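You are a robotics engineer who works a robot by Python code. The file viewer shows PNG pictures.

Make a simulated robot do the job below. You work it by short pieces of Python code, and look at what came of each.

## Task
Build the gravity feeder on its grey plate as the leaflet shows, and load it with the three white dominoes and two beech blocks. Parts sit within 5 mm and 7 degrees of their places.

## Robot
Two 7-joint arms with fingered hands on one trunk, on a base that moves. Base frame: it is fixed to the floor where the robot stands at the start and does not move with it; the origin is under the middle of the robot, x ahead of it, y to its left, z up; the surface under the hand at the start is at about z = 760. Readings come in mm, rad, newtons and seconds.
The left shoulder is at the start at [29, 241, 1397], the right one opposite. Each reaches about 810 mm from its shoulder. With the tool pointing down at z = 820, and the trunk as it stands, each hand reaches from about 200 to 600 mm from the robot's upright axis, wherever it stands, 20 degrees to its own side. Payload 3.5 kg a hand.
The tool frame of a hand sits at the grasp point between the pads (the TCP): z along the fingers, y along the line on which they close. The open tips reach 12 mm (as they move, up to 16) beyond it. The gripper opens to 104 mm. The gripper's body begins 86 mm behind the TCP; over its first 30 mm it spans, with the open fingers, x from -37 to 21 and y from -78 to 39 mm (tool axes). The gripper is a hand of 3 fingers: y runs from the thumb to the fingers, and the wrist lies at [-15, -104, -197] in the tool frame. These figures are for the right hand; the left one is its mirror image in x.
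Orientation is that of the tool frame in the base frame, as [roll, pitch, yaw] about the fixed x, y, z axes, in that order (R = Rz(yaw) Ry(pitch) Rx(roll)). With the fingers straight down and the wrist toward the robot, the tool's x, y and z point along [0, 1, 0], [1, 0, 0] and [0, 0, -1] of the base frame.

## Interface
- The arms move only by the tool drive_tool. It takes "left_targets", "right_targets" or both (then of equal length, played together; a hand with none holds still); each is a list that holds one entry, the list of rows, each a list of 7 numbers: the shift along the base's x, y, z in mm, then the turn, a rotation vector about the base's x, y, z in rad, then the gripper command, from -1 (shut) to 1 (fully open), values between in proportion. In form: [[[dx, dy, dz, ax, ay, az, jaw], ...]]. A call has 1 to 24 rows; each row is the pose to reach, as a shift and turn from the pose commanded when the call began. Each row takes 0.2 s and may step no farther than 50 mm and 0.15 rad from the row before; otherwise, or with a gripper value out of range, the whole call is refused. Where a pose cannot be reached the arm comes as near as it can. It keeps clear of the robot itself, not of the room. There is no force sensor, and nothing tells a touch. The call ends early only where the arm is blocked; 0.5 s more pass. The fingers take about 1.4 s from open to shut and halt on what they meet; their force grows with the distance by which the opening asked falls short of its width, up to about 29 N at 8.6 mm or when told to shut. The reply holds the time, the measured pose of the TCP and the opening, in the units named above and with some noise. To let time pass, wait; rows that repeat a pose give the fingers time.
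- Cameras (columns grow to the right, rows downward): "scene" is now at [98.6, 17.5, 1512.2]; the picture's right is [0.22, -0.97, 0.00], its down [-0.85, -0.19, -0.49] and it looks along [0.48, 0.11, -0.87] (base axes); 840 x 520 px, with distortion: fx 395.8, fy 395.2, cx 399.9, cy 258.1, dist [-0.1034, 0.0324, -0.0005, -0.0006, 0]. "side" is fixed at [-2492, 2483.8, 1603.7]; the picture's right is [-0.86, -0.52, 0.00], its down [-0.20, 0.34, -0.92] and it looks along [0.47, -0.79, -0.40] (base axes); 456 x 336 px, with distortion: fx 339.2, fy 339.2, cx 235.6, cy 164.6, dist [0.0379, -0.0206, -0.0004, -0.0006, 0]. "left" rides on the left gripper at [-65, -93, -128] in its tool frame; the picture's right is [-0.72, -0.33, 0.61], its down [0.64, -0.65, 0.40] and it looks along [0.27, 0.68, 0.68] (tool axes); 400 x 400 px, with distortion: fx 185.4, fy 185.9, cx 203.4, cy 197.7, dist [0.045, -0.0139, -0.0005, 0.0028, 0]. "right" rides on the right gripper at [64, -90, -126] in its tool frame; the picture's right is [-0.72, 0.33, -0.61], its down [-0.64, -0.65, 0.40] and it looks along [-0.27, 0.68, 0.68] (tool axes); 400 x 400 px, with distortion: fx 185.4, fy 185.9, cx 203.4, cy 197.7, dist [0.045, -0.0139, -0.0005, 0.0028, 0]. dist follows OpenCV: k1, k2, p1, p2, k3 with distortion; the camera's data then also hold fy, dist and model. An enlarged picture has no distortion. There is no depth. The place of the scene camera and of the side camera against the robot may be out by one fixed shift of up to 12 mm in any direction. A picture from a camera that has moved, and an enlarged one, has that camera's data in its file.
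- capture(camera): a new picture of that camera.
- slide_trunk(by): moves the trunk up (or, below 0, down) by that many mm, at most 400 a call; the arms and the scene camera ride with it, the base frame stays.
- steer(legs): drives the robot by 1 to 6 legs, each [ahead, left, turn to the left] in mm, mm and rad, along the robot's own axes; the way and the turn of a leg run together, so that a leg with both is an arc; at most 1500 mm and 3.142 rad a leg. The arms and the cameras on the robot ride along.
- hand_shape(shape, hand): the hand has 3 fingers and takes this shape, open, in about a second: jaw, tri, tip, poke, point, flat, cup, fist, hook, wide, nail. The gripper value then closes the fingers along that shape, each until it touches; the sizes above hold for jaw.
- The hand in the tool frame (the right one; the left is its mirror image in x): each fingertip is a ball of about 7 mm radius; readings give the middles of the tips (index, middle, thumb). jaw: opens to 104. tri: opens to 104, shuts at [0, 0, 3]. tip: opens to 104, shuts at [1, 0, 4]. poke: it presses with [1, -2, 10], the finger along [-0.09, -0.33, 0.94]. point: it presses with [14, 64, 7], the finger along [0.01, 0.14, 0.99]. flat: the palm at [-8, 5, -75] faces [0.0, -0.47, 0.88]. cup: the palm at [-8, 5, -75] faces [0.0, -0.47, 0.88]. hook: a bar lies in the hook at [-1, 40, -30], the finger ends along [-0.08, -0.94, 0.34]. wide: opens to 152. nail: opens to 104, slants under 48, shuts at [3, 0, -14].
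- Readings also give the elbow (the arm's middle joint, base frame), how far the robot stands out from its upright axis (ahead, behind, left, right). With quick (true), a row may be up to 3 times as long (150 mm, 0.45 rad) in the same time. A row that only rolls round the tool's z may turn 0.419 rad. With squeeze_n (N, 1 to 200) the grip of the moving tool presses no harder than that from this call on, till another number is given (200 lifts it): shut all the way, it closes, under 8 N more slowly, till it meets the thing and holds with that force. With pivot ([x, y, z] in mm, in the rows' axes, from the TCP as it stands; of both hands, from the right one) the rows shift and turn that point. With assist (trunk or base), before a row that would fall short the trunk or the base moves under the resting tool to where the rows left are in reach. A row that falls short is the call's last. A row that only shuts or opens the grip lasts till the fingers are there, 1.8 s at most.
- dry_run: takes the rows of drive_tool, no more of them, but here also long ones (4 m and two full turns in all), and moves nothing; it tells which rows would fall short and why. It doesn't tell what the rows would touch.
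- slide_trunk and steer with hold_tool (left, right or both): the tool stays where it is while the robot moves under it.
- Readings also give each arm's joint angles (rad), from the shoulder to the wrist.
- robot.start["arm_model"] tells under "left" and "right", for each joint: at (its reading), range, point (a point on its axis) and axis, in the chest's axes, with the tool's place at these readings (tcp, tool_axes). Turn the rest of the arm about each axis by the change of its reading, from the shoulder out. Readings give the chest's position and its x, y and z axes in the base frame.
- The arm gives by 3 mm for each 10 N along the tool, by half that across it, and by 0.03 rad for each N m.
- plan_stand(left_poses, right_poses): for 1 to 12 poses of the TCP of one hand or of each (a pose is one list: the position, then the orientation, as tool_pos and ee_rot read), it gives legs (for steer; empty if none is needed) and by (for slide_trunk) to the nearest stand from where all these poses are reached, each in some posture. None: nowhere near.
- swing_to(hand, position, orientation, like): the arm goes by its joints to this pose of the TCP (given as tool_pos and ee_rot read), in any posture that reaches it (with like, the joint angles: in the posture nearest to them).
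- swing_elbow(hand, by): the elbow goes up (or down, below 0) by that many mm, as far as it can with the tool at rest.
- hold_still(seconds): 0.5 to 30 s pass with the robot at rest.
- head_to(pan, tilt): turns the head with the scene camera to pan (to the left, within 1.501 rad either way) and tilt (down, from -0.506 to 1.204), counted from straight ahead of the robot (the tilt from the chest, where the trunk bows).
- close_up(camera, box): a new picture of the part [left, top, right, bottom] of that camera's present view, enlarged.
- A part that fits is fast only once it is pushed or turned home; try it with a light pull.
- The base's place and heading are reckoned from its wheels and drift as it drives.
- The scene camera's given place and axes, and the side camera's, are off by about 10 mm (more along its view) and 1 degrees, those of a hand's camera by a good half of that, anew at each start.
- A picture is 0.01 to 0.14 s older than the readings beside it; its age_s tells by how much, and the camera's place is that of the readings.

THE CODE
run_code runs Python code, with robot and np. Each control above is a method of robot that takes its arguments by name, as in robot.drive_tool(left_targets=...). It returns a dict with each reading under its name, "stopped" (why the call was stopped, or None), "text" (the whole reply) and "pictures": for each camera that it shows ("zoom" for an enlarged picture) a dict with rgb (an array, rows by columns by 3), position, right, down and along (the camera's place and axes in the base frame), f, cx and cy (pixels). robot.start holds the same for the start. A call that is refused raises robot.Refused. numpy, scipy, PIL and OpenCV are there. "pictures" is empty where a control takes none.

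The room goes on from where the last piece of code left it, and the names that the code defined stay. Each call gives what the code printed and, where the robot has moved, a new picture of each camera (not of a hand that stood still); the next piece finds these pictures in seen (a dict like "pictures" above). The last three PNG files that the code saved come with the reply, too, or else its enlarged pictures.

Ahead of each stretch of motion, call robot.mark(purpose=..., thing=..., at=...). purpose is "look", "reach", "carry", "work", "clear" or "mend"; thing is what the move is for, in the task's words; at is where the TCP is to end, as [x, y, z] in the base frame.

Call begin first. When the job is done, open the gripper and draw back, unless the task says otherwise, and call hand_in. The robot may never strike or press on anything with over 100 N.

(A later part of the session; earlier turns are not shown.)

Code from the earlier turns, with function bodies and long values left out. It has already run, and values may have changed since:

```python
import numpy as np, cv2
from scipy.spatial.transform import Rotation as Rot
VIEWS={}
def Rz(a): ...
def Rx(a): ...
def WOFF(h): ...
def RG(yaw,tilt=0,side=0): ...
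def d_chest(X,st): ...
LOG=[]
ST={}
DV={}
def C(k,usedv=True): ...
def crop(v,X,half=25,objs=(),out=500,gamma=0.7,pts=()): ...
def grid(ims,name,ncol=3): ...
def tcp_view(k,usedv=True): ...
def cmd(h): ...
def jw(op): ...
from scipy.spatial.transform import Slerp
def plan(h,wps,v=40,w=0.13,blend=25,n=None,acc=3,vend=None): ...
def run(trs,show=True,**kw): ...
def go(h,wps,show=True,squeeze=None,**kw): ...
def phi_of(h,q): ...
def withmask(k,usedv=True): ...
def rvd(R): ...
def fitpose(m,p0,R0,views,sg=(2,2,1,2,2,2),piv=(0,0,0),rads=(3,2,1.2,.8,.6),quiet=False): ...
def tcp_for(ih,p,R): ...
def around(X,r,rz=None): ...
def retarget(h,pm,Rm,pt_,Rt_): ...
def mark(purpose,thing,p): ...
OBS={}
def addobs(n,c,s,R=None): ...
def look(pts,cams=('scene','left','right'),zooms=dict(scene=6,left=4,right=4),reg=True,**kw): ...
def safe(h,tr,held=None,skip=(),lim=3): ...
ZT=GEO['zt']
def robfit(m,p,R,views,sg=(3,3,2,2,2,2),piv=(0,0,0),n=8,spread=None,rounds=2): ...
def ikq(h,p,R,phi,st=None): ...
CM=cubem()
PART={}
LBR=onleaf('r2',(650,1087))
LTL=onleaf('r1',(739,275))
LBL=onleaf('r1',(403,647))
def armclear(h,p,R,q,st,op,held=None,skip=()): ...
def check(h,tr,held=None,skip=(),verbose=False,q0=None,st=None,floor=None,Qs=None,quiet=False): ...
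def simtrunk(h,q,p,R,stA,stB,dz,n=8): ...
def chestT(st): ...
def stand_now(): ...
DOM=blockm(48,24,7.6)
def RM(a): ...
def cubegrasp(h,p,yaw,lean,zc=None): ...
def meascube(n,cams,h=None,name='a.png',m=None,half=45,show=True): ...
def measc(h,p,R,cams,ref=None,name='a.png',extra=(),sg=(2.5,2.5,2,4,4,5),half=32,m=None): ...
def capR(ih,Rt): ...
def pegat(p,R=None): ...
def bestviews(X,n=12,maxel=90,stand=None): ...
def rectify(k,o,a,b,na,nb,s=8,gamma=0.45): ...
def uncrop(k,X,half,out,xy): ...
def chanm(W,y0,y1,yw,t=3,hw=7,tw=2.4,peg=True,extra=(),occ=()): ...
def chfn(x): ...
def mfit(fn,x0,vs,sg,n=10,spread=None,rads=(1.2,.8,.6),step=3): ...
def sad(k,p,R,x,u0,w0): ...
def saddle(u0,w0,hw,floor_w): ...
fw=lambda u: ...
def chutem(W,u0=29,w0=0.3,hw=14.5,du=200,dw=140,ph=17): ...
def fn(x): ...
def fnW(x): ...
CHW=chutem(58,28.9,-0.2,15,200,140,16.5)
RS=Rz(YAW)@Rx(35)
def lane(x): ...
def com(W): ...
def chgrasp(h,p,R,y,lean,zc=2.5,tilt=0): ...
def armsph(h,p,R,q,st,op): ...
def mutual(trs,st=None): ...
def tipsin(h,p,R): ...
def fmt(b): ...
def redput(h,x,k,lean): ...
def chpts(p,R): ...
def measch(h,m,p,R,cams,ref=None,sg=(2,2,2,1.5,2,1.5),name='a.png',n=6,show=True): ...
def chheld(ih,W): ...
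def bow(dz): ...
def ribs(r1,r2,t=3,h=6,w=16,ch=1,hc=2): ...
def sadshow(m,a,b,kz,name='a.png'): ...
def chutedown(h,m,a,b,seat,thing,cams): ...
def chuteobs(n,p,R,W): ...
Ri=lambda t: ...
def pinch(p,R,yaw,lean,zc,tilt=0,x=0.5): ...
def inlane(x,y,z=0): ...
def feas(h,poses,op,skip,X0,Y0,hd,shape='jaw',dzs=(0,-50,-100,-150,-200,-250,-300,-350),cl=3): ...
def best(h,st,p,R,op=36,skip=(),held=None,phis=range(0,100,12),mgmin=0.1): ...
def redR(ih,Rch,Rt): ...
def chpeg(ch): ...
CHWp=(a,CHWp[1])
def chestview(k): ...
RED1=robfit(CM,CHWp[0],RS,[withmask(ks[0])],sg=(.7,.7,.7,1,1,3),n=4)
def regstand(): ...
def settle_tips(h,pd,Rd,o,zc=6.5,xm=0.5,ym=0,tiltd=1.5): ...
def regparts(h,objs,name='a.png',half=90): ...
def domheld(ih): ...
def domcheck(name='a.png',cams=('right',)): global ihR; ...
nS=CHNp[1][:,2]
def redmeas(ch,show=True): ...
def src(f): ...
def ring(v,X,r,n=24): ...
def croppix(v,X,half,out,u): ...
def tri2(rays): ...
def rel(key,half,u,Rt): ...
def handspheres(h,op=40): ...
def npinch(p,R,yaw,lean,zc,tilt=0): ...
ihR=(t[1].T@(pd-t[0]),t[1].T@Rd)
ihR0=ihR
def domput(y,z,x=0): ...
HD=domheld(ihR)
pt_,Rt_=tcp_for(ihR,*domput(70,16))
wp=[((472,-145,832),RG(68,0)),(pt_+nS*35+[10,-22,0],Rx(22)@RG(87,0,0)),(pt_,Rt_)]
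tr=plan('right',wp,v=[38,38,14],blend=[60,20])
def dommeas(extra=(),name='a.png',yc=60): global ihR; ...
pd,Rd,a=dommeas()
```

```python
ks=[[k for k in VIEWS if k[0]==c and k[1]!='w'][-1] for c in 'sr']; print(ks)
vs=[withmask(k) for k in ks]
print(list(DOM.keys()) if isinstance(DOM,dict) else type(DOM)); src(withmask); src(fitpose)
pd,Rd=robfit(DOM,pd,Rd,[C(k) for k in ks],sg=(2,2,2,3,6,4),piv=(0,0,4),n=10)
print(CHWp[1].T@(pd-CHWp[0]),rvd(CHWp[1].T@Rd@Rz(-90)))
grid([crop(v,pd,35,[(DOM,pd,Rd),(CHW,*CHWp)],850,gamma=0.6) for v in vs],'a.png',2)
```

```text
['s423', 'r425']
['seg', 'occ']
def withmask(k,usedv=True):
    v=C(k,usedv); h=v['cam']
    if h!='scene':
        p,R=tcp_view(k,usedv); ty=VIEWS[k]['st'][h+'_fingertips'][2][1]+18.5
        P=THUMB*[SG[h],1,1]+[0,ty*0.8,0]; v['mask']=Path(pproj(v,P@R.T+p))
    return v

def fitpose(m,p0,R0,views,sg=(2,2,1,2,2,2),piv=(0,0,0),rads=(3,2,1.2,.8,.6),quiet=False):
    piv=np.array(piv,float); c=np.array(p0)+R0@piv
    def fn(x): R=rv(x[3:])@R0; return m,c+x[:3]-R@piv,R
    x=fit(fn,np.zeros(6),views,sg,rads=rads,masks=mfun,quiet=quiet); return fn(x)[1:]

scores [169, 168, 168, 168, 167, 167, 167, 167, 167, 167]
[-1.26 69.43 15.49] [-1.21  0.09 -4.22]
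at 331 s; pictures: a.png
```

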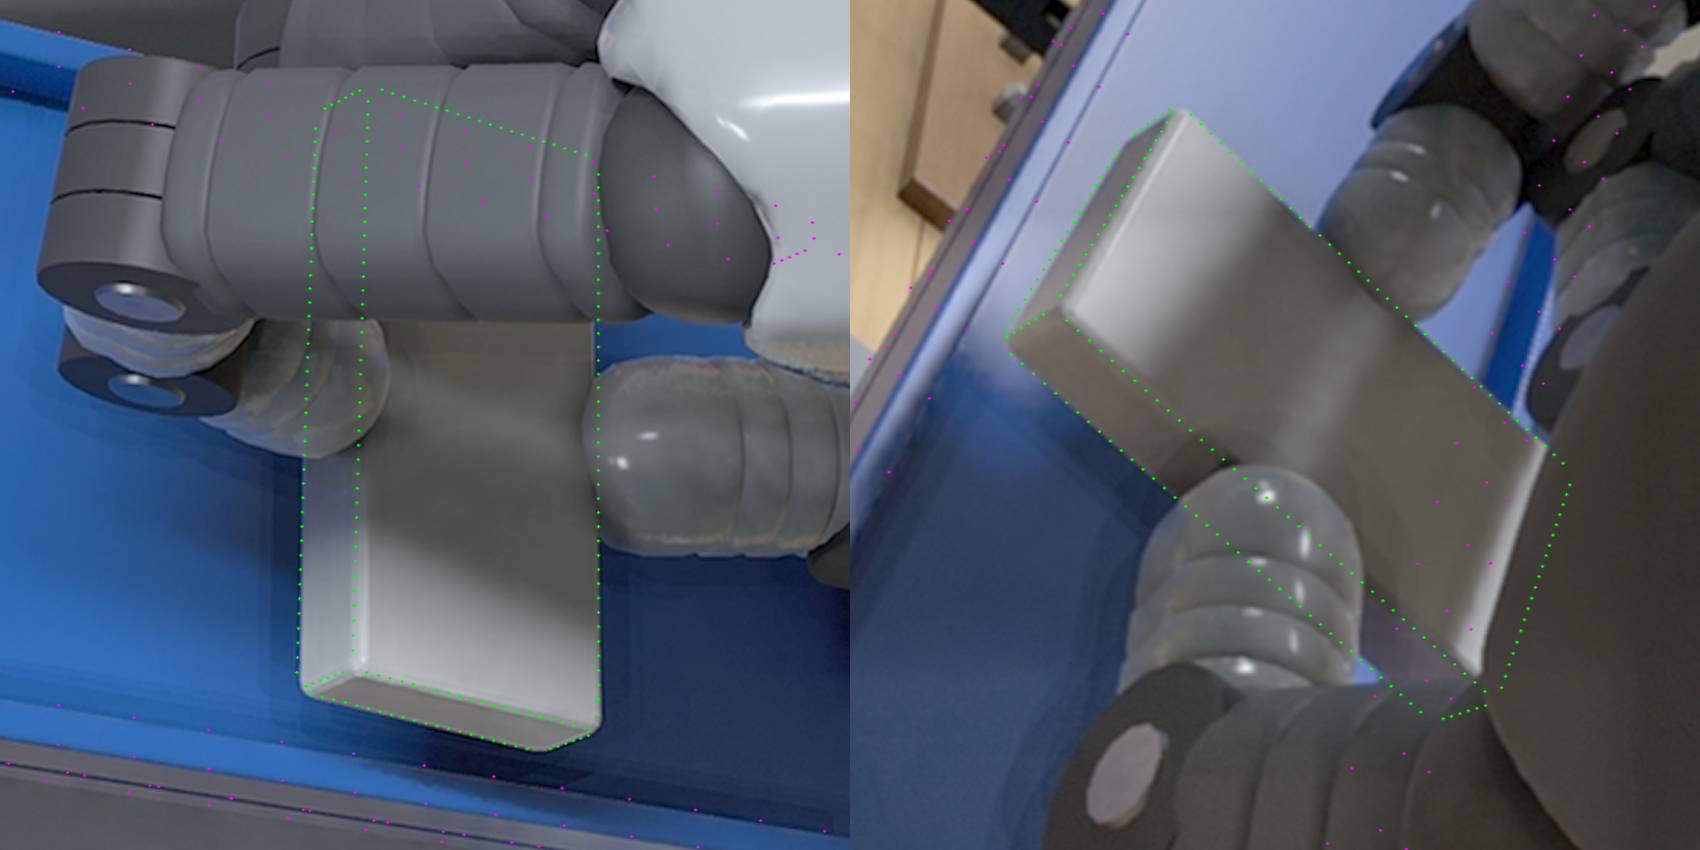

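```python
t=tcp_view(ks[-1]); ihR=(t[1].T@(pd-t[0]),t[1].T@Rd); print(ihR[0],rvd(ihR[1]@ihR0[1].T))
pc,Rc=retarget('right',pd,Rd,*domput(73,1.2))
mark('carry','white domino',pc)
tr=plan('right',[(pc+nS*10,Rc),(pc,Rc)],v=[4,4],w=0.04,blend=1.5,acc=2); safe('right',tr,skip=('W_f',),lim=2)
run({'right':tr})
pd,Rd,a=dommeas()
```

```text
[ 2.84 -1.93 -7.63] [ 1.12 -0.13  2.7 ]
6 rows, end phi 14 q [ 0.05  0.2  -0.25  2.14  1.35 -1.43 -1.1 ] {'mg': (0.31, 0), 'NR': (33.66, 5), 'lobeam': (23.78, 5), 'capNR': (32.77, 5), 'N_f': (42.66, 5), 'N_w-1': (39.6, 5), 'W_w-1': (17.51, 5), 'W_w1': (12.96, 5), 'W_p': (25.88, 5), 'redW': (20.19, 5)}
left cmd [690. 325. 890.] err [-0.5   0.47  0.  ] [ 0.04 -0.03  0.  ] w 39.0 tips [[-6.3, 28.8, 4.1], [10.9, 26.8, 4.0], [0.8, -28.5, 2.8]] q [ 1.05  0.75 -0.94  1.68  0.7  -1.23  0.93] elb [ 358.  527. 1048.]
right cmd [389.79  86.46 868.04] err [ 0.03 -0.3  -0.74] [ 0.29 -0.08  0.  ] w 19.3 tips [[2.7, 16.5, -14.3], [-8.2, -2.3, -57.1], [2.8, -19.4, -15.0]] q [ 0.04  0.21 -0.24  2.14  1.36 -1.42 -1.11] elb [ 159. -201.  879.]
t 332.8 chest [ 142.28   98.47 1182.3 ] stopped None
pnp sw426 1778 [ 0.05 -0.01 -0.17  0.   -0.    0.  ] sd [0.15 0.11 0.11] med 0.17
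pnp rw428 872 [-1.32 -2.11  0.64  0.1   0.02 -0.02] sd [0.25 0.17 0.21] med 0.15
[True, True] tcp-cmd [-0.57  0.98 -0.35]
scores [148, 147, 145, 136, 134, 129, 116, 114]
ih pred [-0.23 72.84  2.06] fit [ 0.14 72.75  2.  ] [0.28 0.06 1.93] chute [-0.14  0.09 -0.08]
at 333 s; pictures: scene, right, side, a.png
```

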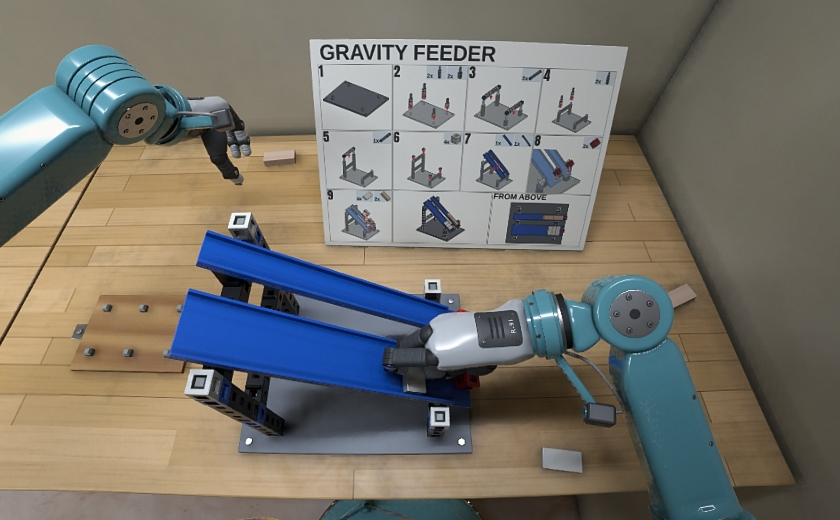

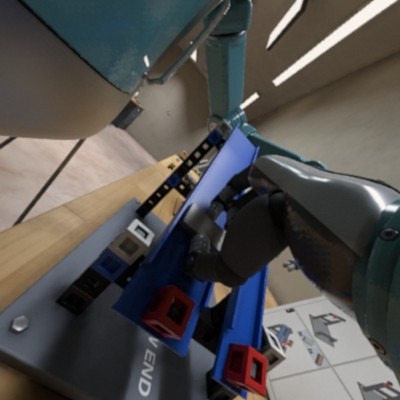

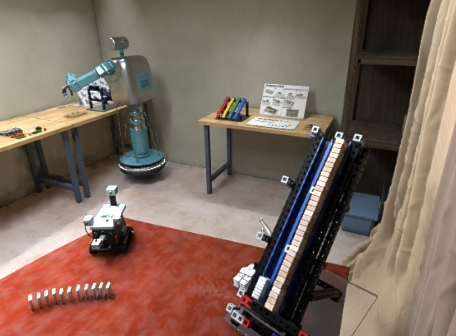

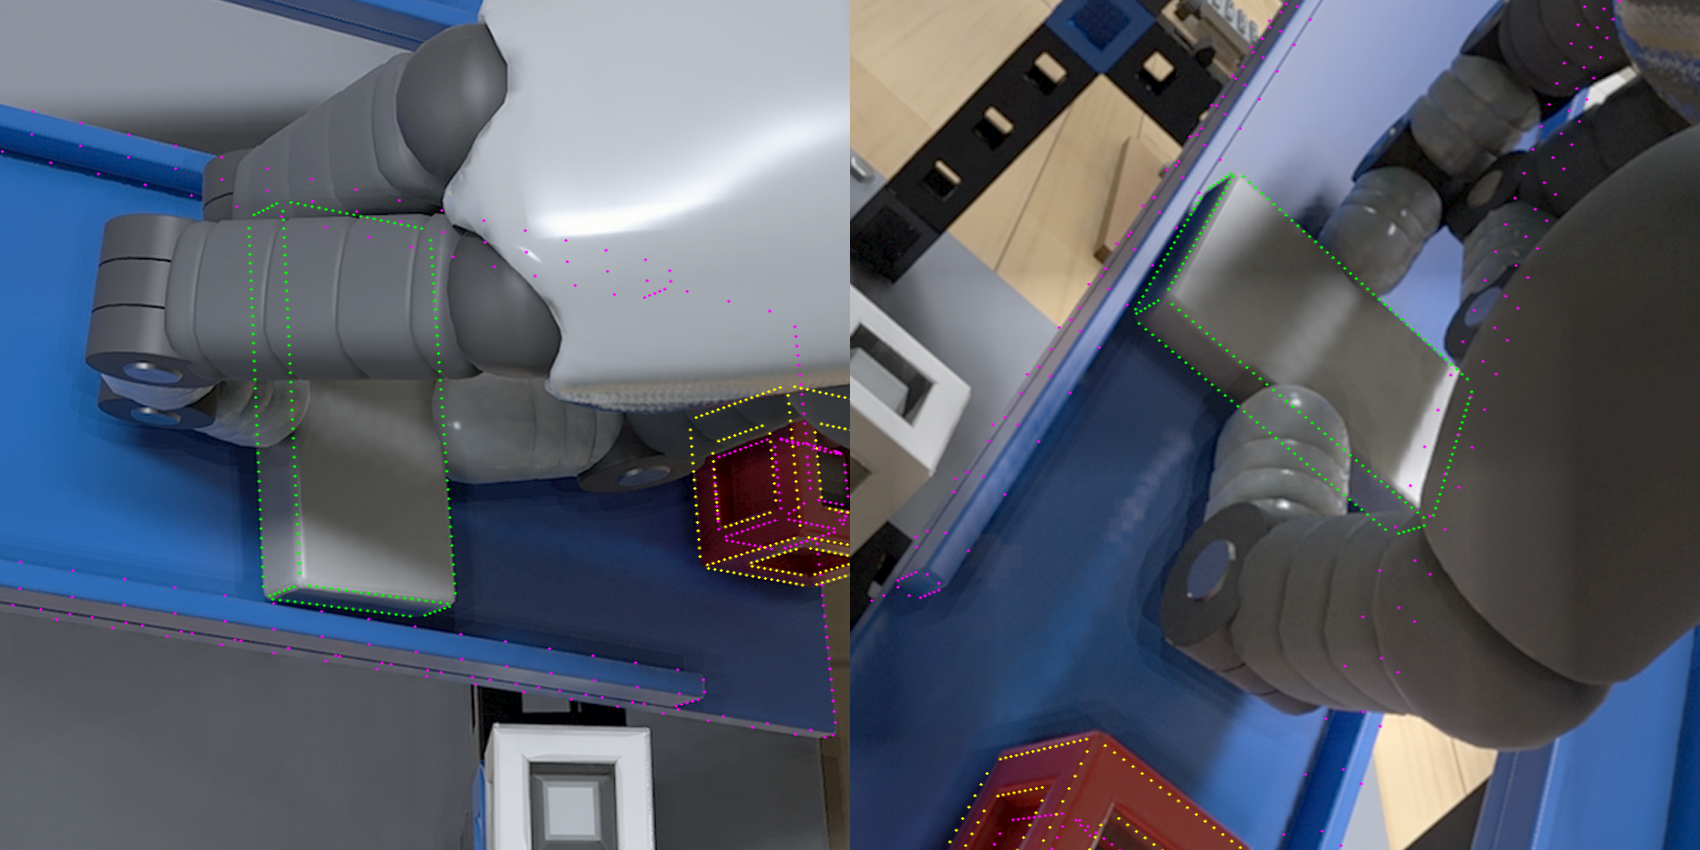

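```python
p,R=cmd('right'); mark('clear','white domino',p+nS*25)
run({'right':[(p-nS*1.0,R,-1),(p-nS*1.0,R,jw(32))]})
ks=look(around(CHWp[0]+CHWp[1]@[0,60,5],60,40),('scene','right')); vs=[withmask(k) for k in ks]
pd,Rd=robfit(DOM,*domput(68,0),vs,sg=(1,4,3,2,2,5),piv=(0,0,4),n=8)
print(CHWp[1].T@(pd-CHWp[0]),rvd(CHWp[1].T@Rd@Rz(-90))); o=tipsin('right',pd,Rd)
grid([crop(v,pd,45,[(DOM,pd,Rd),(CHW,*CHWp)],850,gamma=0.6) for v in vs],'a.png',2)
```

```text
left cmd [690. 325. 890.] err [-0.5   0.47  0.  ] [ 0.04 -0.03  0.  ] w 39.0 tips [[-6.3, 28.8, 4.1], [10.9, 26.8, 4.0], [0.8, -28.5, 2.8]] q [ 1.05  0.75 -0.94  1.68  0.7  -1.23  0.93] elb [ 358.  527. 1048.]
right cmd [389.78  87.04 867.22] err [-0.28 -0.23 -0.92] [ 0.23 -0.09 -0.17] w 31.9 tips [[1.9, 24.5, -14.6], [-8.6, -3.3, -48.6], [1.8, -24.7, -13.8]] q [ 0.04  0.21 -0.25  2.14  1.35 -1.42 -1.11] elb [ 160. -199.  882.]
t 334.3 chest [ 142.29   98.57 1182.3 ] stopped None
pnp sw430 1770 [ 0.08  0.04 -0.14 -0.   -0.    0.  ] sd [0.15 0.11 0.11] med 0.17
pnp rw432 876 [-0.7  -1.03 -0.52  0.01 -0.03 -0.08] sd [0.24 0.16 0.22] med 0.15
scores [171, 170, 170, 170, 169, 169, 169, 168, 166, 165]
[ 0.44 69.23  0.73] [0.57 0.54 2.88]
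tips in part [[30.0, -0.5, 7.4], [2.2, -10.8, 41.5], [-19.2, -0.7, 6.6]]
at 334 s; pictures: scene, right, side, a.png
```

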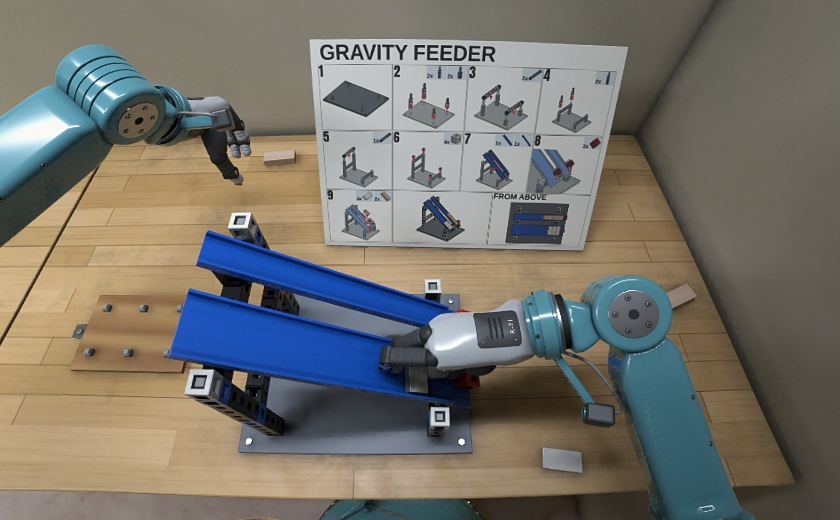

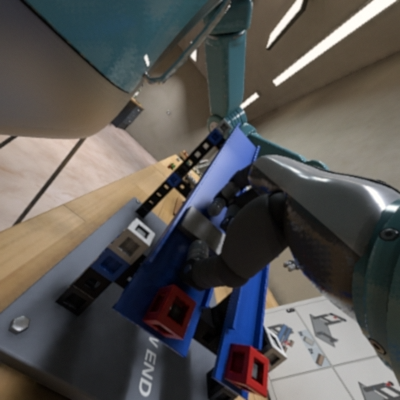

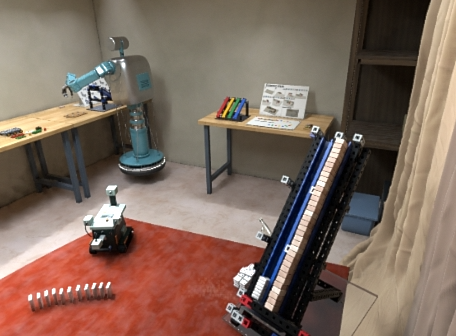

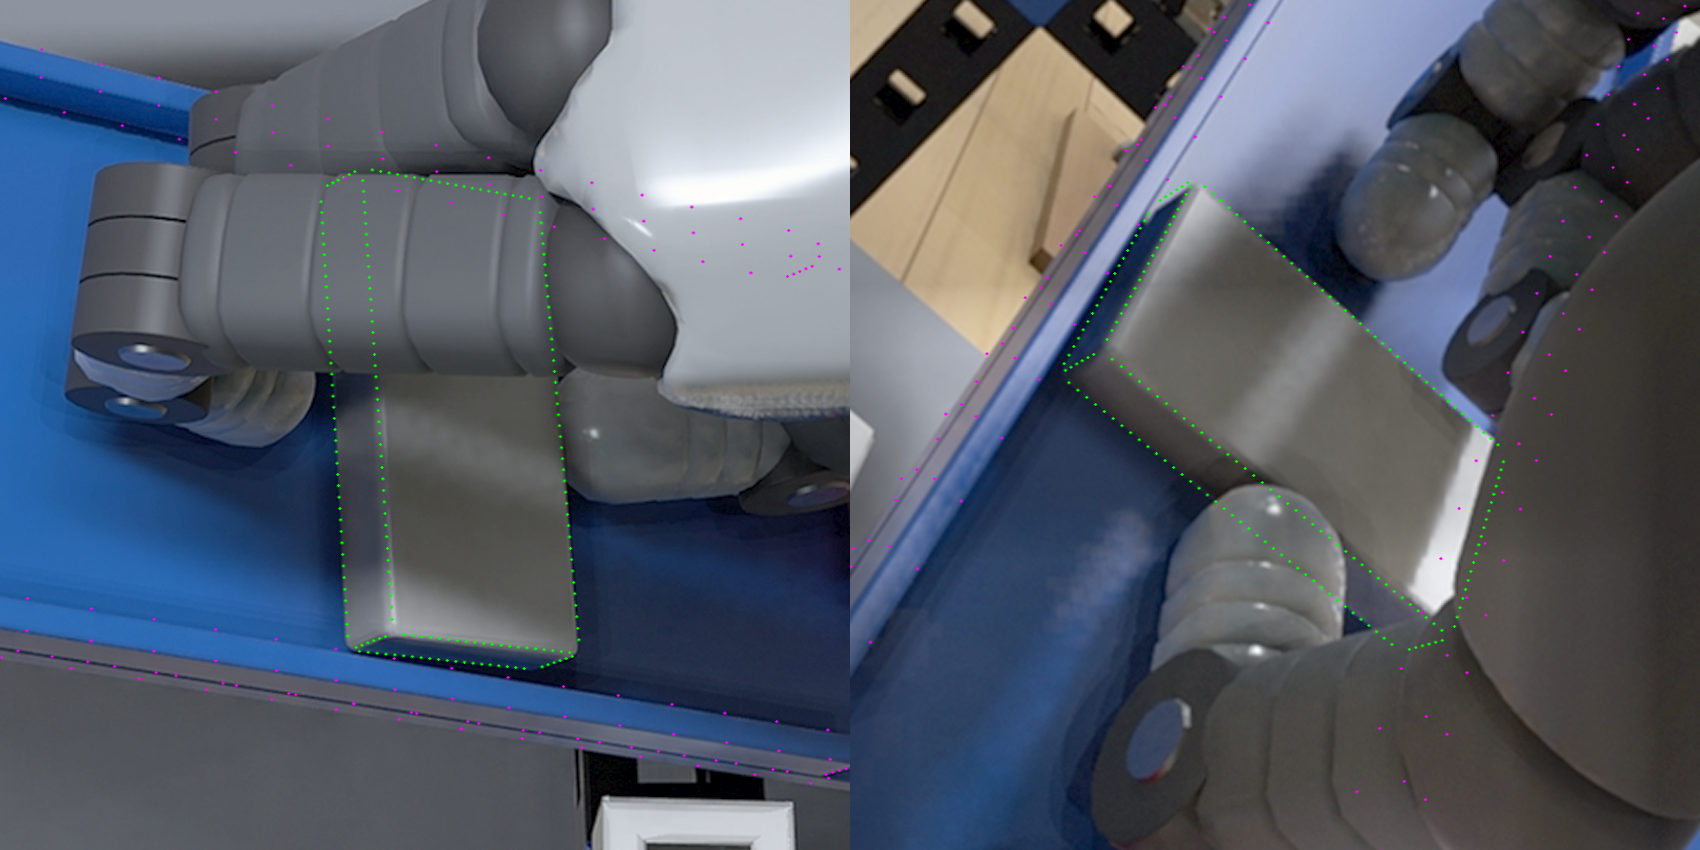

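```python
pd3,yd3=PART['dom3']; st0=stand_now(); print(st0)
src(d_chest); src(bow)
for dz in (-280,-300,-320,-340):
    st=st0[:3]+(dz,)
    for hd in (82.8,77,71):
        row=[]
        for lean in (-20,-30,-40,-50):
            g,Rg=npinch(pd3,np.eye(3),hd,lean,8.7); c,Rc=chestT(st); d=np.linalg.norm((g+Rg@WOFF('right')-c)@Rc-[20,-240.5,0])
            q=ikq('right',g,Rg,10,st)
            if q is None: row.append(f'{lean}: d{d:.0f}'); continue
            w=armclear('right',g,Rg,q,st,34,skip=('dom3',)); row.append(f"{lean}: d{d:.0f} mg{w['mg']:.2f} wall{w['wall']:.0f} leaf{w['leaf']:.0f} back{w['back']:.0f} tab{w['table']:.0f}")
        print(dz,hd,' | '.join(row))
    g,Rg=npinch(pd3,np.eye(3),yd3-90,0,8); print('  lengthwise d',np.linalg.norm((g+Rg@WOFF('right')-c)@Rc-[20,-240.5,0]))
    P=np.array([CHWp[0]+CHWp[1]@[x,y,z] for x in(-29,29) for y in np.linspace(0,305,12) for z in(0,7)]+[OBS['capN']['c']+[a_,b_,10] for a_ in(-10,10) for b_ in(-10,10)])
    print('  chest-tower',d_chest(P,st).min())
```

```text
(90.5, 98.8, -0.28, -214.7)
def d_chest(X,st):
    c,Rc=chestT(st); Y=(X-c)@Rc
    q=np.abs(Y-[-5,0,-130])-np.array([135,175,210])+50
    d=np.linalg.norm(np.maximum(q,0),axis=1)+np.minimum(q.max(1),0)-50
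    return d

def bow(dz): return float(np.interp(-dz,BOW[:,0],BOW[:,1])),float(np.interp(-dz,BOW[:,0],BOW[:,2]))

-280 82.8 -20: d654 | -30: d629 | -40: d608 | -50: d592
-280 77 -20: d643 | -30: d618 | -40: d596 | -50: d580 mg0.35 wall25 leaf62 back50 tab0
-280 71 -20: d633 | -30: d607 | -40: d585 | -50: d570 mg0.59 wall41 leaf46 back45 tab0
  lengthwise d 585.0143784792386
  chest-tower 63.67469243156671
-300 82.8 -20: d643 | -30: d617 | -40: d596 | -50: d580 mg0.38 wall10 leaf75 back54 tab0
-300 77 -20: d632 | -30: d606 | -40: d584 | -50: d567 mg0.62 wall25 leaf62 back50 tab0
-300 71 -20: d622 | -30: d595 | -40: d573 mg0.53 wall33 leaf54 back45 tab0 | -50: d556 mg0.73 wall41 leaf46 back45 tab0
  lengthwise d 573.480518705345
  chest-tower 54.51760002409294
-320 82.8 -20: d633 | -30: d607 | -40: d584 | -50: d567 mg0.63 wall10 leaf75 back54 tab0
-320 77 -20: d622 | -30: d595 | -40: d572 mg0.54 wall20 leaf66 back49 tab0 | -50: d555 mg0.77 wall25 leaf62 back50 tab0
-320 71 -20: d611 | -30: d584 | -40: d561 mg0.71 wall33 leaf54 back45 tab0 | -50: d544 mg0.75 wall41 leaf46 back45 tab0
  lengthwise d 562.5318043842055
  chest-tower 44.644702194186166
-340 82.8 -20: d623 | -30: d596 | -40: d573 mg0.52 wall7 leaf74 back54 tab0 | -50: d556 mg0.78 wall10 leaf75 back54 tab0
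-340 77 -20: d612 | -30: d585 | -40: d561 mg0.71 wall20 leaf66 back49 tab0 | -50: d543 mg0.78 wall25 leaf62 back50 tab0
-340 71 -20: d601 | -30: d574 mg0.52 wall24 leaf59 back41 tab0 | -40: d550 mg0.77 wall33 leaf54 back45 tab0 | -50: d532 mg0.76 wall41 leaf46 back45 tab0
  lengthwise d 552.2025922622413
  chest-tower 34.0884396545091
at 334 s; pictures: none, as the robot has not moved
```

```python
addobs('domA',CHWp[0]+CHWp[1]@[0,22,3.8],(48,24,7.6),CHWp[1])
for lean in (-35,-42,-50):
    pp,RP=npinch(CHWp[0]+CHWp[1]@[0,92,0],CHWp[1],90,lean,10)
    for dz in (-200,-150,-100,-50,0):
        st=st0[:3]+(dz,); b=best('right',st,pp,RP,34,skip=('W_f',),phis=range(0,70,8),mgmin=0.05)
        if b is None: print(lean,dz,None); continue
        w=armclear('right',pp,RP,b[5],st,34); print(lean,dz,b[1:5],b[5].round(2),{k:round(v) for k,v in w.items() if v<30 and k!='mg'})
```

```text
-35 -200 (np.float64(0.16), 'domA', 4, 16) [-0.28  0.36 -0.46  2.35  0.98 -0.66 -1.35] {'chest': 8, 'NR': 28, 'lobeam': 25, 'capNR': 27, 'W_f': 1, 'W_w-1': 15, 'W_w1': 19, 'W_p': 29, 'redW': 24, 'domA': 4}
-35 -150 (np.float64(0.36), 'domA', 4, 8) [-0.34  0.23 -0.37  2.15  1.2  -0.7  -1.69] {'chest': 4, 'NR': 28, 'lobeam': 25, 'capNR': 27, 'W_f': 1, 'W_w-1': 15, 'W_w1': 19, 'W_p': 29, 'redW': 24, 'domA': 4}
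-35 -100 (np.float64(0.58), 'domA', 4, 8) [-0.32  0.21 -0.38  1.93  1.39 -0.67 -1.94] {'chest': 7, 'NR': 28, 'lobeam': 25, 'capNR': 27, 'W_f': 1, 'W_w-1': 15, 'W_w1': 19, 'W_p': 29, 'redW': 24, 'domA': 4}
-35 -50 (np.float64(0.5), 'domA', 4, 0) [-0.32  0.1  -0.29  1.71  1.52 -0.77 -2.21] {'chest': 9, 'NR': 28, 'lobeam': 25, 'capNR': 27, 'W_f': 1, 'W_w-1': 15, 'W_w1': 19, 'W_p': 29, 'redW': 24, 'domA': 4}
-35 0 (np.float64(0.48), 'domA', 4, 0) [-0.25  0.08 -0.29  1.44  1.71 -0.77 -2.46] {'chest': 13, 'NR': 28, 'lobeam': 25, 'capNR': 27, 'W_f': 1, 'W_w-1': 15, 'W_w1': 19, 'W_p': 29, 'redW': 24, 'domA': 4}
-42 -200 (np.float64(0.17), 'chest', -2, 24) [-0.24  0.5  -0.63  2.34  0.74 -0.37 -1.17] {'chest': -2, 'NR': 27, 'lobeam': 25, 'capNR': 25, 'W_f': 1, 'W_w-1': 13, 'W_w1': 19, 'W_p': 29, 'redW': 24, 'domA': 4}
-42 -150 (np.float64(0.37), 'domA', 4, 24) [-0.25  0.48 -0.63  2.14  1.15 -0.29 -1.6 ] {'chest': 7, 'NR': 27, 'lobeam': 25, 'capNR': 25, 'W_f': 1, 'W_w-1': 13, 'W_w1': 19, 'W_p': 29, 'redW': 24, 'domA': 4}
-42 -100 (np.float64(0.59), 'domA', 4, 16) [-0.29  0.35 -0.54  1.92  1.61 -0.39 -2.15] {'chest': 11, 'NR': 27, 'lobeam': 25, 'capNR': 25, 'W_f': 1, 'W_w-1': 13, 'W_w1': 19, 'W_p': 29, 'redW': 24, 'domA': 4}
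-42 -50 (np.float64(0.53), 'domA', 4, 0) [-0.34  0.13 -0.35  1.69  1.7  -0.63 -2.44] {'chest': 10, 'NR': 27, 'lobeam': 25, 'capNR': 25, 'W_f': 1, 'W_w-1': 13, 'W_w1': 19, 'W_p': 29, 'redW': 24, 'domA': 4}
-42 0 (np.float64(0.57), 'domA', 4, 64) [ 0.29  0.54 -1.44  1.42 -2.3  -0.51  2.19] {'NR': 27, 'lobeam': 25, 'capNR': 25, 'W_f': 1, 'W_w-1': 13, 'W_w1': 19, 'W_p': 29, 'redW': 24, 'domA': 4}
-50 -200 (np.float64(0.2), 'chest', -22, 8) [-0.4   0.35 -0.54  2.32  0.96 -0.34 -1.64] {'chest': -22, 'NR': 23, 'lobeam': 24, 'capNR': 21, 'W_f': 1, 'W_w-1': 10, 'W_w1': 19, 'W_p': 29, 'redW': 24, 'domA': 4}
-50 -150 (np.float64(0.4), 'chest', -13, 16) [-0.32  0.42 -0.62  2.11  1.43 -0.18 -2.05] {'chest': -13, 'NR': 23, 'lobeam': 24, 'capNR': 21, 'W_f': 1, 'W_w-1': 10, 'W_w1': 19, 'W_p': 29, 'redW': 24, 'domA': 4}
-50 -100 (np.float64(0.62), 'domA', 4, 40) [-0.02  0.61 -1.03  1.89 -2.18 -0.23  1.76] {'chest': 8, 'NR': 23, 'lobeam': 24, 'capNR': 21, 'W_f': 1, 'W_w-1': 10, 'W_w1': 19, 'W_p': 29, 'redW': 24, 'domA': 4}
-50 -50 (np.float64(0.6), 'domA', 4, 48) [ 0.1   0.57 -1.21  1.65 -2.27 -0.42  1.92] {'NR': 23, 'lobeam': 24, 'capNR': 21, 'W_f': 1, 'W_w-1': 10, 'W_w1': 19, 'W_p': 29, 'redW': 24, 'domA': 4}
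-50 0 (np.float64(0.38), 'domA', 4, 48) [ 0.12  0.47 -1.24  1.37 -2.48 -0.55  2.16] {'NR': 23, 'lobeam': 24, 'capNR': 21, 'W_f': 1, 'W_w-1': 10, 'W_w1': 19, 'W_p': 29, 'redW': 24, 'domA': 4}
at 334 s; pictures: none, as the robot has not moved
```

```python
def nposet(xy,hd,lean,dzc=0.0):
    l=np.radians(abs(lean)); zc=max(7.3,7.4*np.cos(l)+4.6*np.sin(l))+dzc
    return npinch([xy[0],xy[1],ZT],np.eye(3),hd,lean,zc)
stL=st0[:3]+(-312,)
def pathN(keys,N):
    keys=np.array(keys,float); s=np.r_[0,np.cumsum(np.maximum(np.linalg.norm(np.diff(keys[:,:2],axis=0),axis=1)/25,np.hypot(np.diff(keys[:,2]),np.diff(keys[:,3]))/6))]
    from scipy.interpolate import PchipInterpolator as PI
    prof=np.minimum(1,np.minimum(np.arange(1,N+1),np.arange(N,0,-1))/3); t=np.cumsum(prof)/prof.sum()*s[-1]
    return PI(s,keys)(np.minimum(t,s[-1]))
keys=[(838,-255.6,78,-46,0),(790,-272,55,-32,0),(745,-295,25,-12,0),(725,-305,10,0,0)]
tr=[(*nposet(k[:2],k[2],k[3],k[4]),jw(24)) for k in pathN(keys,16)]
q0=ikq('right',*nposet((838,-255.6),78,-46),10,stL); print(q0)
check('right',tr,skip=('dom3',),q0=q0,st=stL,verbose=True)
print(LBR,LBL,LTL)
```

```text
[ 1.15  0.37 -0.03  0.65  1.09 -1.02 -2.16]
0 [ 845. -260.  759.] [ 1.12  0.37 -0.04  0.72  1.06 -1.02 -2.08] 11 {'reach': 18, 'wall': 23, 'table': 0}
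1 [ 837. -262.  759.] [ 1.07  0.38 -0.05  0.83  1.01 -1.02 -1.94] 13 {'reach': 27, 'wall': 27, 'table': 0}
2 [ 825. -267.  758.] [ 1.01  0.39 -0.05  0.95  0.93 -1.04 -1.74] 14 {'table': 0}
3 [ 814. -271.  758.] [ 0.97  0.4  -0.05  1.04  0.85 -1.06 -1.57] 15 {'table': 0}
4 [ 803. -275.  757.] [ 0.94  0.41 -0.05  1.1   0.78 -1.09 -1.42] 16 {'table': 0}
5 [ 794. -279.  757.] [ 0.92  0.41 -0.04  1.15  0.72 -1.12 -1.28] 16 {'table': 0}
6 [ 785. -283.  756.] [ 0.91  0.4  -0.02  1.19  0.67 -1.16 -1.16] 15 {'table': 0}
7 [ 776. -287.  756.] [ 0.9   0.4  -0.01  1.22  0.62 -1.2  -1.05] 14 {'table': 0}
8 [ 768. -291.  755.] [ 0.89  0.4   0.01  1.24  0.58 -1.23 -0.94] 13 {'table': 0}
9 [ 760. -294.  755.] [ 0.88  0.39  0.04  1.26  0.55 -1.26 -0.84] 12 {'table': 0}
10 [ 752. -297.  754.] [ 0.88  0.39  0.06  1.27  0.53 -1.3  -0.75] 11 {'table': 0}
11 [ 745. -300.  754.] [ 0.87  0.38  0.09  1.29  0.51 -1.33 -0.67] 10 {'table': 0}
12 [ 738. -303.  753.] [ 0.86  0.38  0.12  1.3   0.49 -1.35 -0.59] 8 {'wall': 27, 'table': 0}
13 [ 731. -305.  753.] [ 0.85  0.37  0.16  1.31  0.48 -1.38 -0.51] 7 {'wall': 20, 'table': 0}
14 [ 727. -306.  753.] [ 0.84  0.37  0.19  1.32  0.48 -1.39 -0.46] 6 {'wall': 16, 'table': -1}
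15 [ 725. -307.  752.] [ 0.83  0.36  0.2   1.33  0.48 -1.4  -0.44] 5 {'wall': 13, 'table': -1}
16 rows, end phi 5 q [ 0.83  0.36  0.2   1.33  0.48 -1.4  -0.44] {'reach': (17.84, 0), 'mg': (0.61, 15), 'wall': (13.34, 15), 'table': (-0.7, 15)}
[ 609.89 -205.94  766.02] [626.16 212.45 765.47] [ 775.99  206.73 1024.67]
at 334 s; pictures: none, as the robot has not moved
```

```python
keys=[(838,-255.6,78,-46,0),(790,-268,55,-32,0),(745,-285,26,-12,0),(722,-292,11,0,0)]
tr=[(*nposet(k[:2],k[2],k[3],k[4]),jw(24)) for k in pathN(keys,16)]
check('right',tr,skip=('dom3',),q0=q0,st=stL)
p,R=cmd('right')
pw,Rw=nposet((715,-285),42,-28,28)
wp=[(p+nS*32,R,jw(32)),((430,-30,895),Rx(15)@RG(78,0,-5)),((520,-200,835),RG(48,0,-18)),((600,-280,803),RG(38,0,-22)),(pw,Rw,jw(36))]
tr=plan('right',wp,v=[9,35,42,42,35],blend=[12,60,50,40])
check('right',tr,verbose=True,skip=('W_f','domA'))
q=simtrunk('right',check.q,pw,Rw,st0,stL,0); print(phi_of('right',q),{k:round(v,2) for k,v in armclear('right',pw,Rw,q,stL,36).items() if v<45})
gh,Rh=nposet(pd3[:2],78,-46,17)
tr2=[(pw+(gh-pw)*u,Slerp([0,1],Rot.from_matrix([Rw,Rh]))(u).as_matrix(),jw(36)) for u in np.linspace(0,1,9)[1:]]
check('right',tr2,q0=q,st=stL)
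```

```text
16 rows, end phi 5 q [ 0.82  0.35  0.19  1.37  0.47 -1.42 -0.43] {'reach': (17.9, 0), 'mg': (0.59, 15), 'wall': (23.24, 0), 'leaf': (42.33, 6), 'table': (-0.7, 15)}
0 [390.  85. 870.] [ 0.05  0.21 -0.25  2.15  1.35 -1.43 -1.09] 15 {'lobeam': 17, 'W_w-1': 17, 'W_w1': 13, 'W_p': 13, 'redW': 8}
1 [390.  82. 874.] [ 0.05  0.22 -0.24  2.16  1.36 -1.44 -1.08] 15 {'lobeam': 22, 'W_w-1': 19, 'W_w1': 16, 'W_p': 14, 'redW': 8}
2 [390.  77. 882.] [ 0.06  0.23 -0.22  2.18  1.38 -1.45 -1.06] 15 {'W_w-1': 23, 'W_w1': 22, 'W_p': 18, 'redW': 12}
3 [390.  72. 888.] [ 0.07  0.24 -0.21  2.2   1.4  -1.46 -1.04] 16 {'W_w-1': 29, 'W_w1': 28, 'W_p': 23, 'redW': 17}
4 [394.  59. 894.] [ 0.07  0.26 -0.18  2.23  1.39 -1.47 -0.98] 17 {'redW': 26}
5 [405.  32. 894.] [ 0.09  0.31 -0.14  2.29  1.33 -1.5  -0.88] 20 {}
6 [416.   4. 894.] [ 0.11  0.36 -0.1   2.32  1.27 -1.53 -0.79] 23 {}
7 [429. -24. 891.] [ 0.14  0.4  -0.07  2.34  1.21 -1.56 -0.72] 25 {}
8 [443. -55. 885.] [ 0.12  0.44 -0.02  2.35  1.15 -1.56 -0.7 ] 27 {}
9 [460. -87. 875.] [ 0.09  0.47  0.03  2.34  1.08 -1.53 -0.7 ] 28 {}
10 [ 477. -119.  864.] [ 0.07  0.48  0.07  2.31  0.99 -1.5  -0.7 ] 29 {}
11 [ 494. -151.  852.] [ 0.06  0.49  0.09  2.28  0.89 -1.45 -0.71] 30 {}
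12 [ 512. -182.  841.] [ 0.05  0.49  0.11  2.23  0.78 -1.41 -0.7 ] 30 {}
13 [ 534. -213.  830.] [ 0.08  0.49  0.11  2.14  0.71 -1.36 -0.71] 29 {}
14 [ 561. -241.  819.] [ 0.13  0.49  0.12  2.02  0.69 -1.29 -0.74] 29 {}
15 [ 590. -267.  808.] [ 0.21  0.49  0.11  1.88  0.65 -1.23 -0.76] 28 {'leaf': 25}
16 [ 621. -280.  800.] [ 0.3   0.48  0.08  1.74  0.63 -1.17 -0.81] 27 {'leaf': 16}
17 [ 654. -285.  795.] [ 0.4   0.47  0.03  1.59  0.63 -1.11 -0.88] 26 {'leaf': 14}
18 [ 687. -288.  790.] [ 0.51  0.45 -0.02  1.43  0.63 -1.04 -0.95] 24 {'leaf': 20}
19 [ 710. -290.  786.] [ 0.59  0.44 -0.05  1.31  0.63 -0.99 -1.01] 23 {'leaf': 23}
20 [ 721. -291.  784.] [ 0.63  0.43 -0.06  1.24  0.64 -0.97 -1.04] 23 {'leaf': 28, 'table': 28}
21 rows, end phi 23 q [ 0.63  0.43 -0.06  1.24  0.64 -0.97 -1.04] {'mg': (0.17, 8), 'leaf': (14.34, 17), 'table': (28.43, 20), 'NR': (31.86, 0), 'lobeam': (16.7, 0), 'capNR': (31.3, 0), 'N_f': (42.42, 0), 'N_w-1': (40.55, 0), 'W_w-1': (17.14, 0), 'W_w1': (12.93, 0), 'W_p': (12.81, 0), 'redW': (7.9, 0)}
22.676962686268404 {'mg': np.float64(0.73), 'leaf': np.float64(28.17), 'table': np.float64(28.43)}
8 rows, end phi 16 q [ 1.15  0.41 -0.13  0.72  1.16 -1.02 -2.08] {'reach': (17.87, 7), 'mg': (0.69, 7), 'wall': (20.58, 7), 'leaf': (30.28, 0), 'table': (17.17, 7), 'dom3': (12.85, 6)}
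at 334 s; pictures: none, as the robot has not moved
```

```python
p,R=cmd('right'); mark('clear','white domino',p+nS*34)
go('right',[(p+nS*34,R,jw(32))],v=10,acc=2)
def domsin(ys,name='a.png',cams=('scene','right')):
    c0=CHWp[0]+CHWp[1]@[0,np.mean(ys),5]
    ks=look(around(c0,60,40),cams); vs=[withmask(k) for k in ks]; out=[]
    for y in ys:
        pd,Rd=robfit(DOM,*domput(y,0),vs,sg=(1.5,2,.7,1,1,4),piv=(0,0,4),n=5); out.append((DOM,pd,Rd))
        print(CHWp[1].T@(pd-CHWp[0]),rvd(CHWp[1].T@Rd@Rz(-90)))
    grid([crop(v,c0,60,out+[(CM,*RED1)],850,gamma=0.6) for v in vs],name,len(vs)); return out
DIN=domsin([22])
```

```text
left cmd [690. 325. 890.] err [-0.5   0.47  0.  ] [ 0.04 -0.03  0.  ] w 39.0 tips [[-6.3, 28.8, 4.1], [10.9, 26.8, 4.0], [0.8, -28.5, 2.8]] q [ 1.05  0.75 -0.94  1.68  0.7  -1.23  0.93] elb [ 358.  527. 1048.]
right cmd [389.87  67.48 895.03] err [ 0.28  0.79 -0.03] [ 0.23 -0.14 -0.17] w 32.0 tips [[1.9, 24.5, -14.6], [-9.2, -3.6, -46.5], [1.8, -24.7, -13.8]] q [ 0.07  0.25 -0.19  2.22  1.42 -1.46 -1.02] elb [ 168. -211.  884.]
t 335.8 chest [ 142.29   98.57 1182.3 ] stopped None
pnp sw434 1777 [ 0.01 -0.01 -0.13  0.    0.    0.  ] sd [0.15 0.11 0.11] med 0.17
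pnp rw436 1045 [-0.37 -1.85  0.21 -0.02 -0.02 -0.04] sd [0.25 0.16 0.19] med 0.15
scores [170, 169, 169, 168, 167, 166, 166, 162, 158, 157]
[-0.34 22.05  1.28] [ 0.52 -0.11 -1.63]
at 336 s; pictures: scene, right, side, a.png
```

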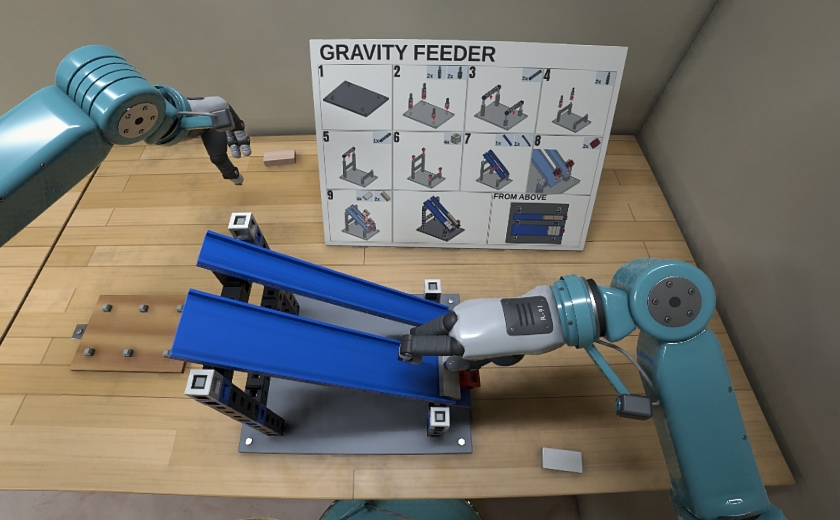

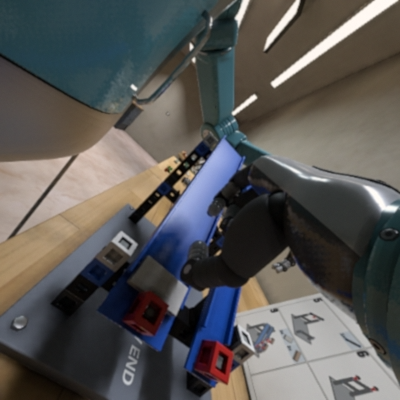

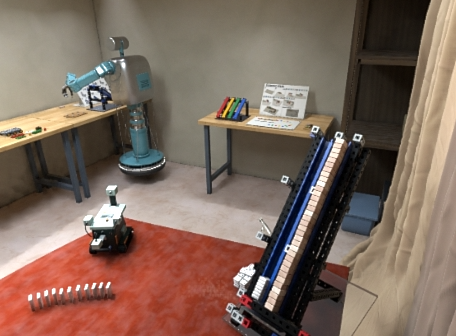

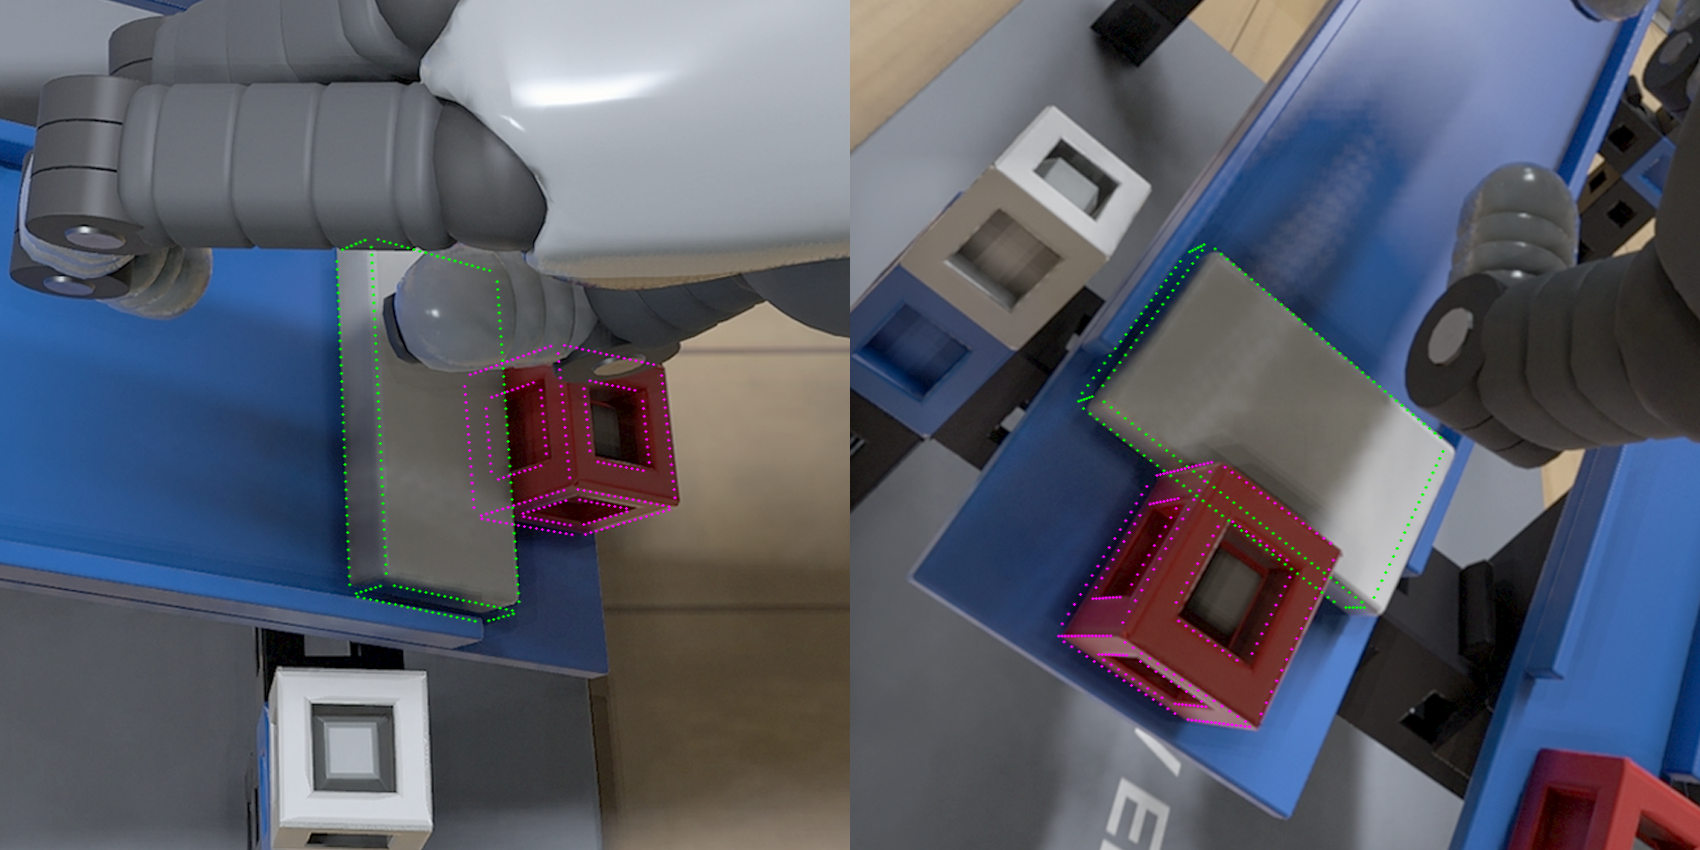

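```python
pw,Rw=nposet((715,-293),42,-28,28)
wp=[((432,-35,897),Rx(15)@RG(78,0,-5)),((518,-208,835),RG(48,0,-18)),((597,-293,803),RG(38,0,-22)),(pw,Rw,jw(36))]
tr=plan('right',wp,v=[38,42,42,35],blend=[60,50,40])
safe('right',tr,lim=15)
check('right',tr,Qs=np.array([ikq('right',p,R,38) for p,R,j in tr]))
mark('reach','white domino',nposet(pd3[:2],78,-46)[0])
run({'right':tr}); print(phi_of('right',ST['right_joint angles']))
st0=stand_now(); stL=st0[:3]+(-312,)
q=simtrunk('right',np.array(ST['right_joint angles']),pw,Rw,st0,stL,0); print(phi_of('right',q),{k:round(v,2) for k,v in armclear('right',pw,Rw,q,stL,36).items() if v<60})
pl,Rl=cmd('left'); dzl=stL[3]-st0[3]
q=simtrunk('left',np.array(ST['left_joint angles']),pl,Rl,st0,stL,dzl); print(phi_of('left',q),q.round(2),{k:round(v,2) for k,v in armclear('left',pl+[0,0,dzl],Rl,q,stL,40).items() if v<60})
```

```text
18 rows, end phi 23 q [ 0.63  0.44 -0.06  1.22  0.66 -0.96 -1.06] {'mg': (0.17, 4), 'wall': (42.63, 14), 'leaf': (25.21, 14), 'table': (28.43, 17), 'W_f': (39.08, 0), 'W_w-1': (41.49, 0), 'W_w1': (38.35, 0), 'W_p': (32.12, 0), 'redW': (27.58, 0), 'domA': (34.68, 0)}
18 rows, end phi 38 q [ 0.66  0.58 -0.29  1.22  0.78 -0.86 -0.91] {'mg': (0.17, 4), 'wall': (16.57, 12), 'leaf': (25.21, 14), 'table': (28.43, 17), 'W_f': (39.08, 0), 'W_w-1': (41.49, 0), 'W_w1': (38.35, 0), 'W_p': (32.12, 0), 'redW': (27.58, 0), 'domA': (34.68, 0)}
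left cmd [690. 325. 890.] err [-0.51  0.37  0.1 ] [ 0.04 -0.03  0.  ] w 39.0 tips [[-6.3, 28.8, 4.1], [10.9, 26.8, 4.0], [0.8, -28.5, 2.8]] q [ 1.05  0.75 -0.94  1.68  0.7  -1.23  0.93] elb [ 358.  527. 1048.]
right cmd [ 720.68 -299.31  784.34] err [-1.43 -0.95  0.46] [ 0.13  0.08 -0.1 ] w 34.7 tips [[2.0, 25.7, -13.6], [-9.2, -3.6, -46.5], [1.8, -24.7, -13.8]] q [ 0.63  0.46 -0.07  1.22  0.68 -0.95 -1.05] elb [ 313. -273.  955.]
t 339.9 chest [ 142.28   98.47 1182.2 ] stopped None
24.562467134999324
24.404351533154284 {'mg': np.float64(0.75), 'wall': np.float64(38.57), 'leaf': np.float64(35.23), 'table': np.float64(28.43)}
64.64049007512612 [ 1.08  0.81 -0.9   1.84  0.68 -1.28  0.99] {'mg': np.float64(0.68), 'table': np.float64(20.53), 'FL': np.float64(50.81), 'FLp': np.float64(55.64), 'topbeam': np.float64(51.28), 'capF': np.float64(55.37)}
at 340 s; pictures: scene, right, side
```

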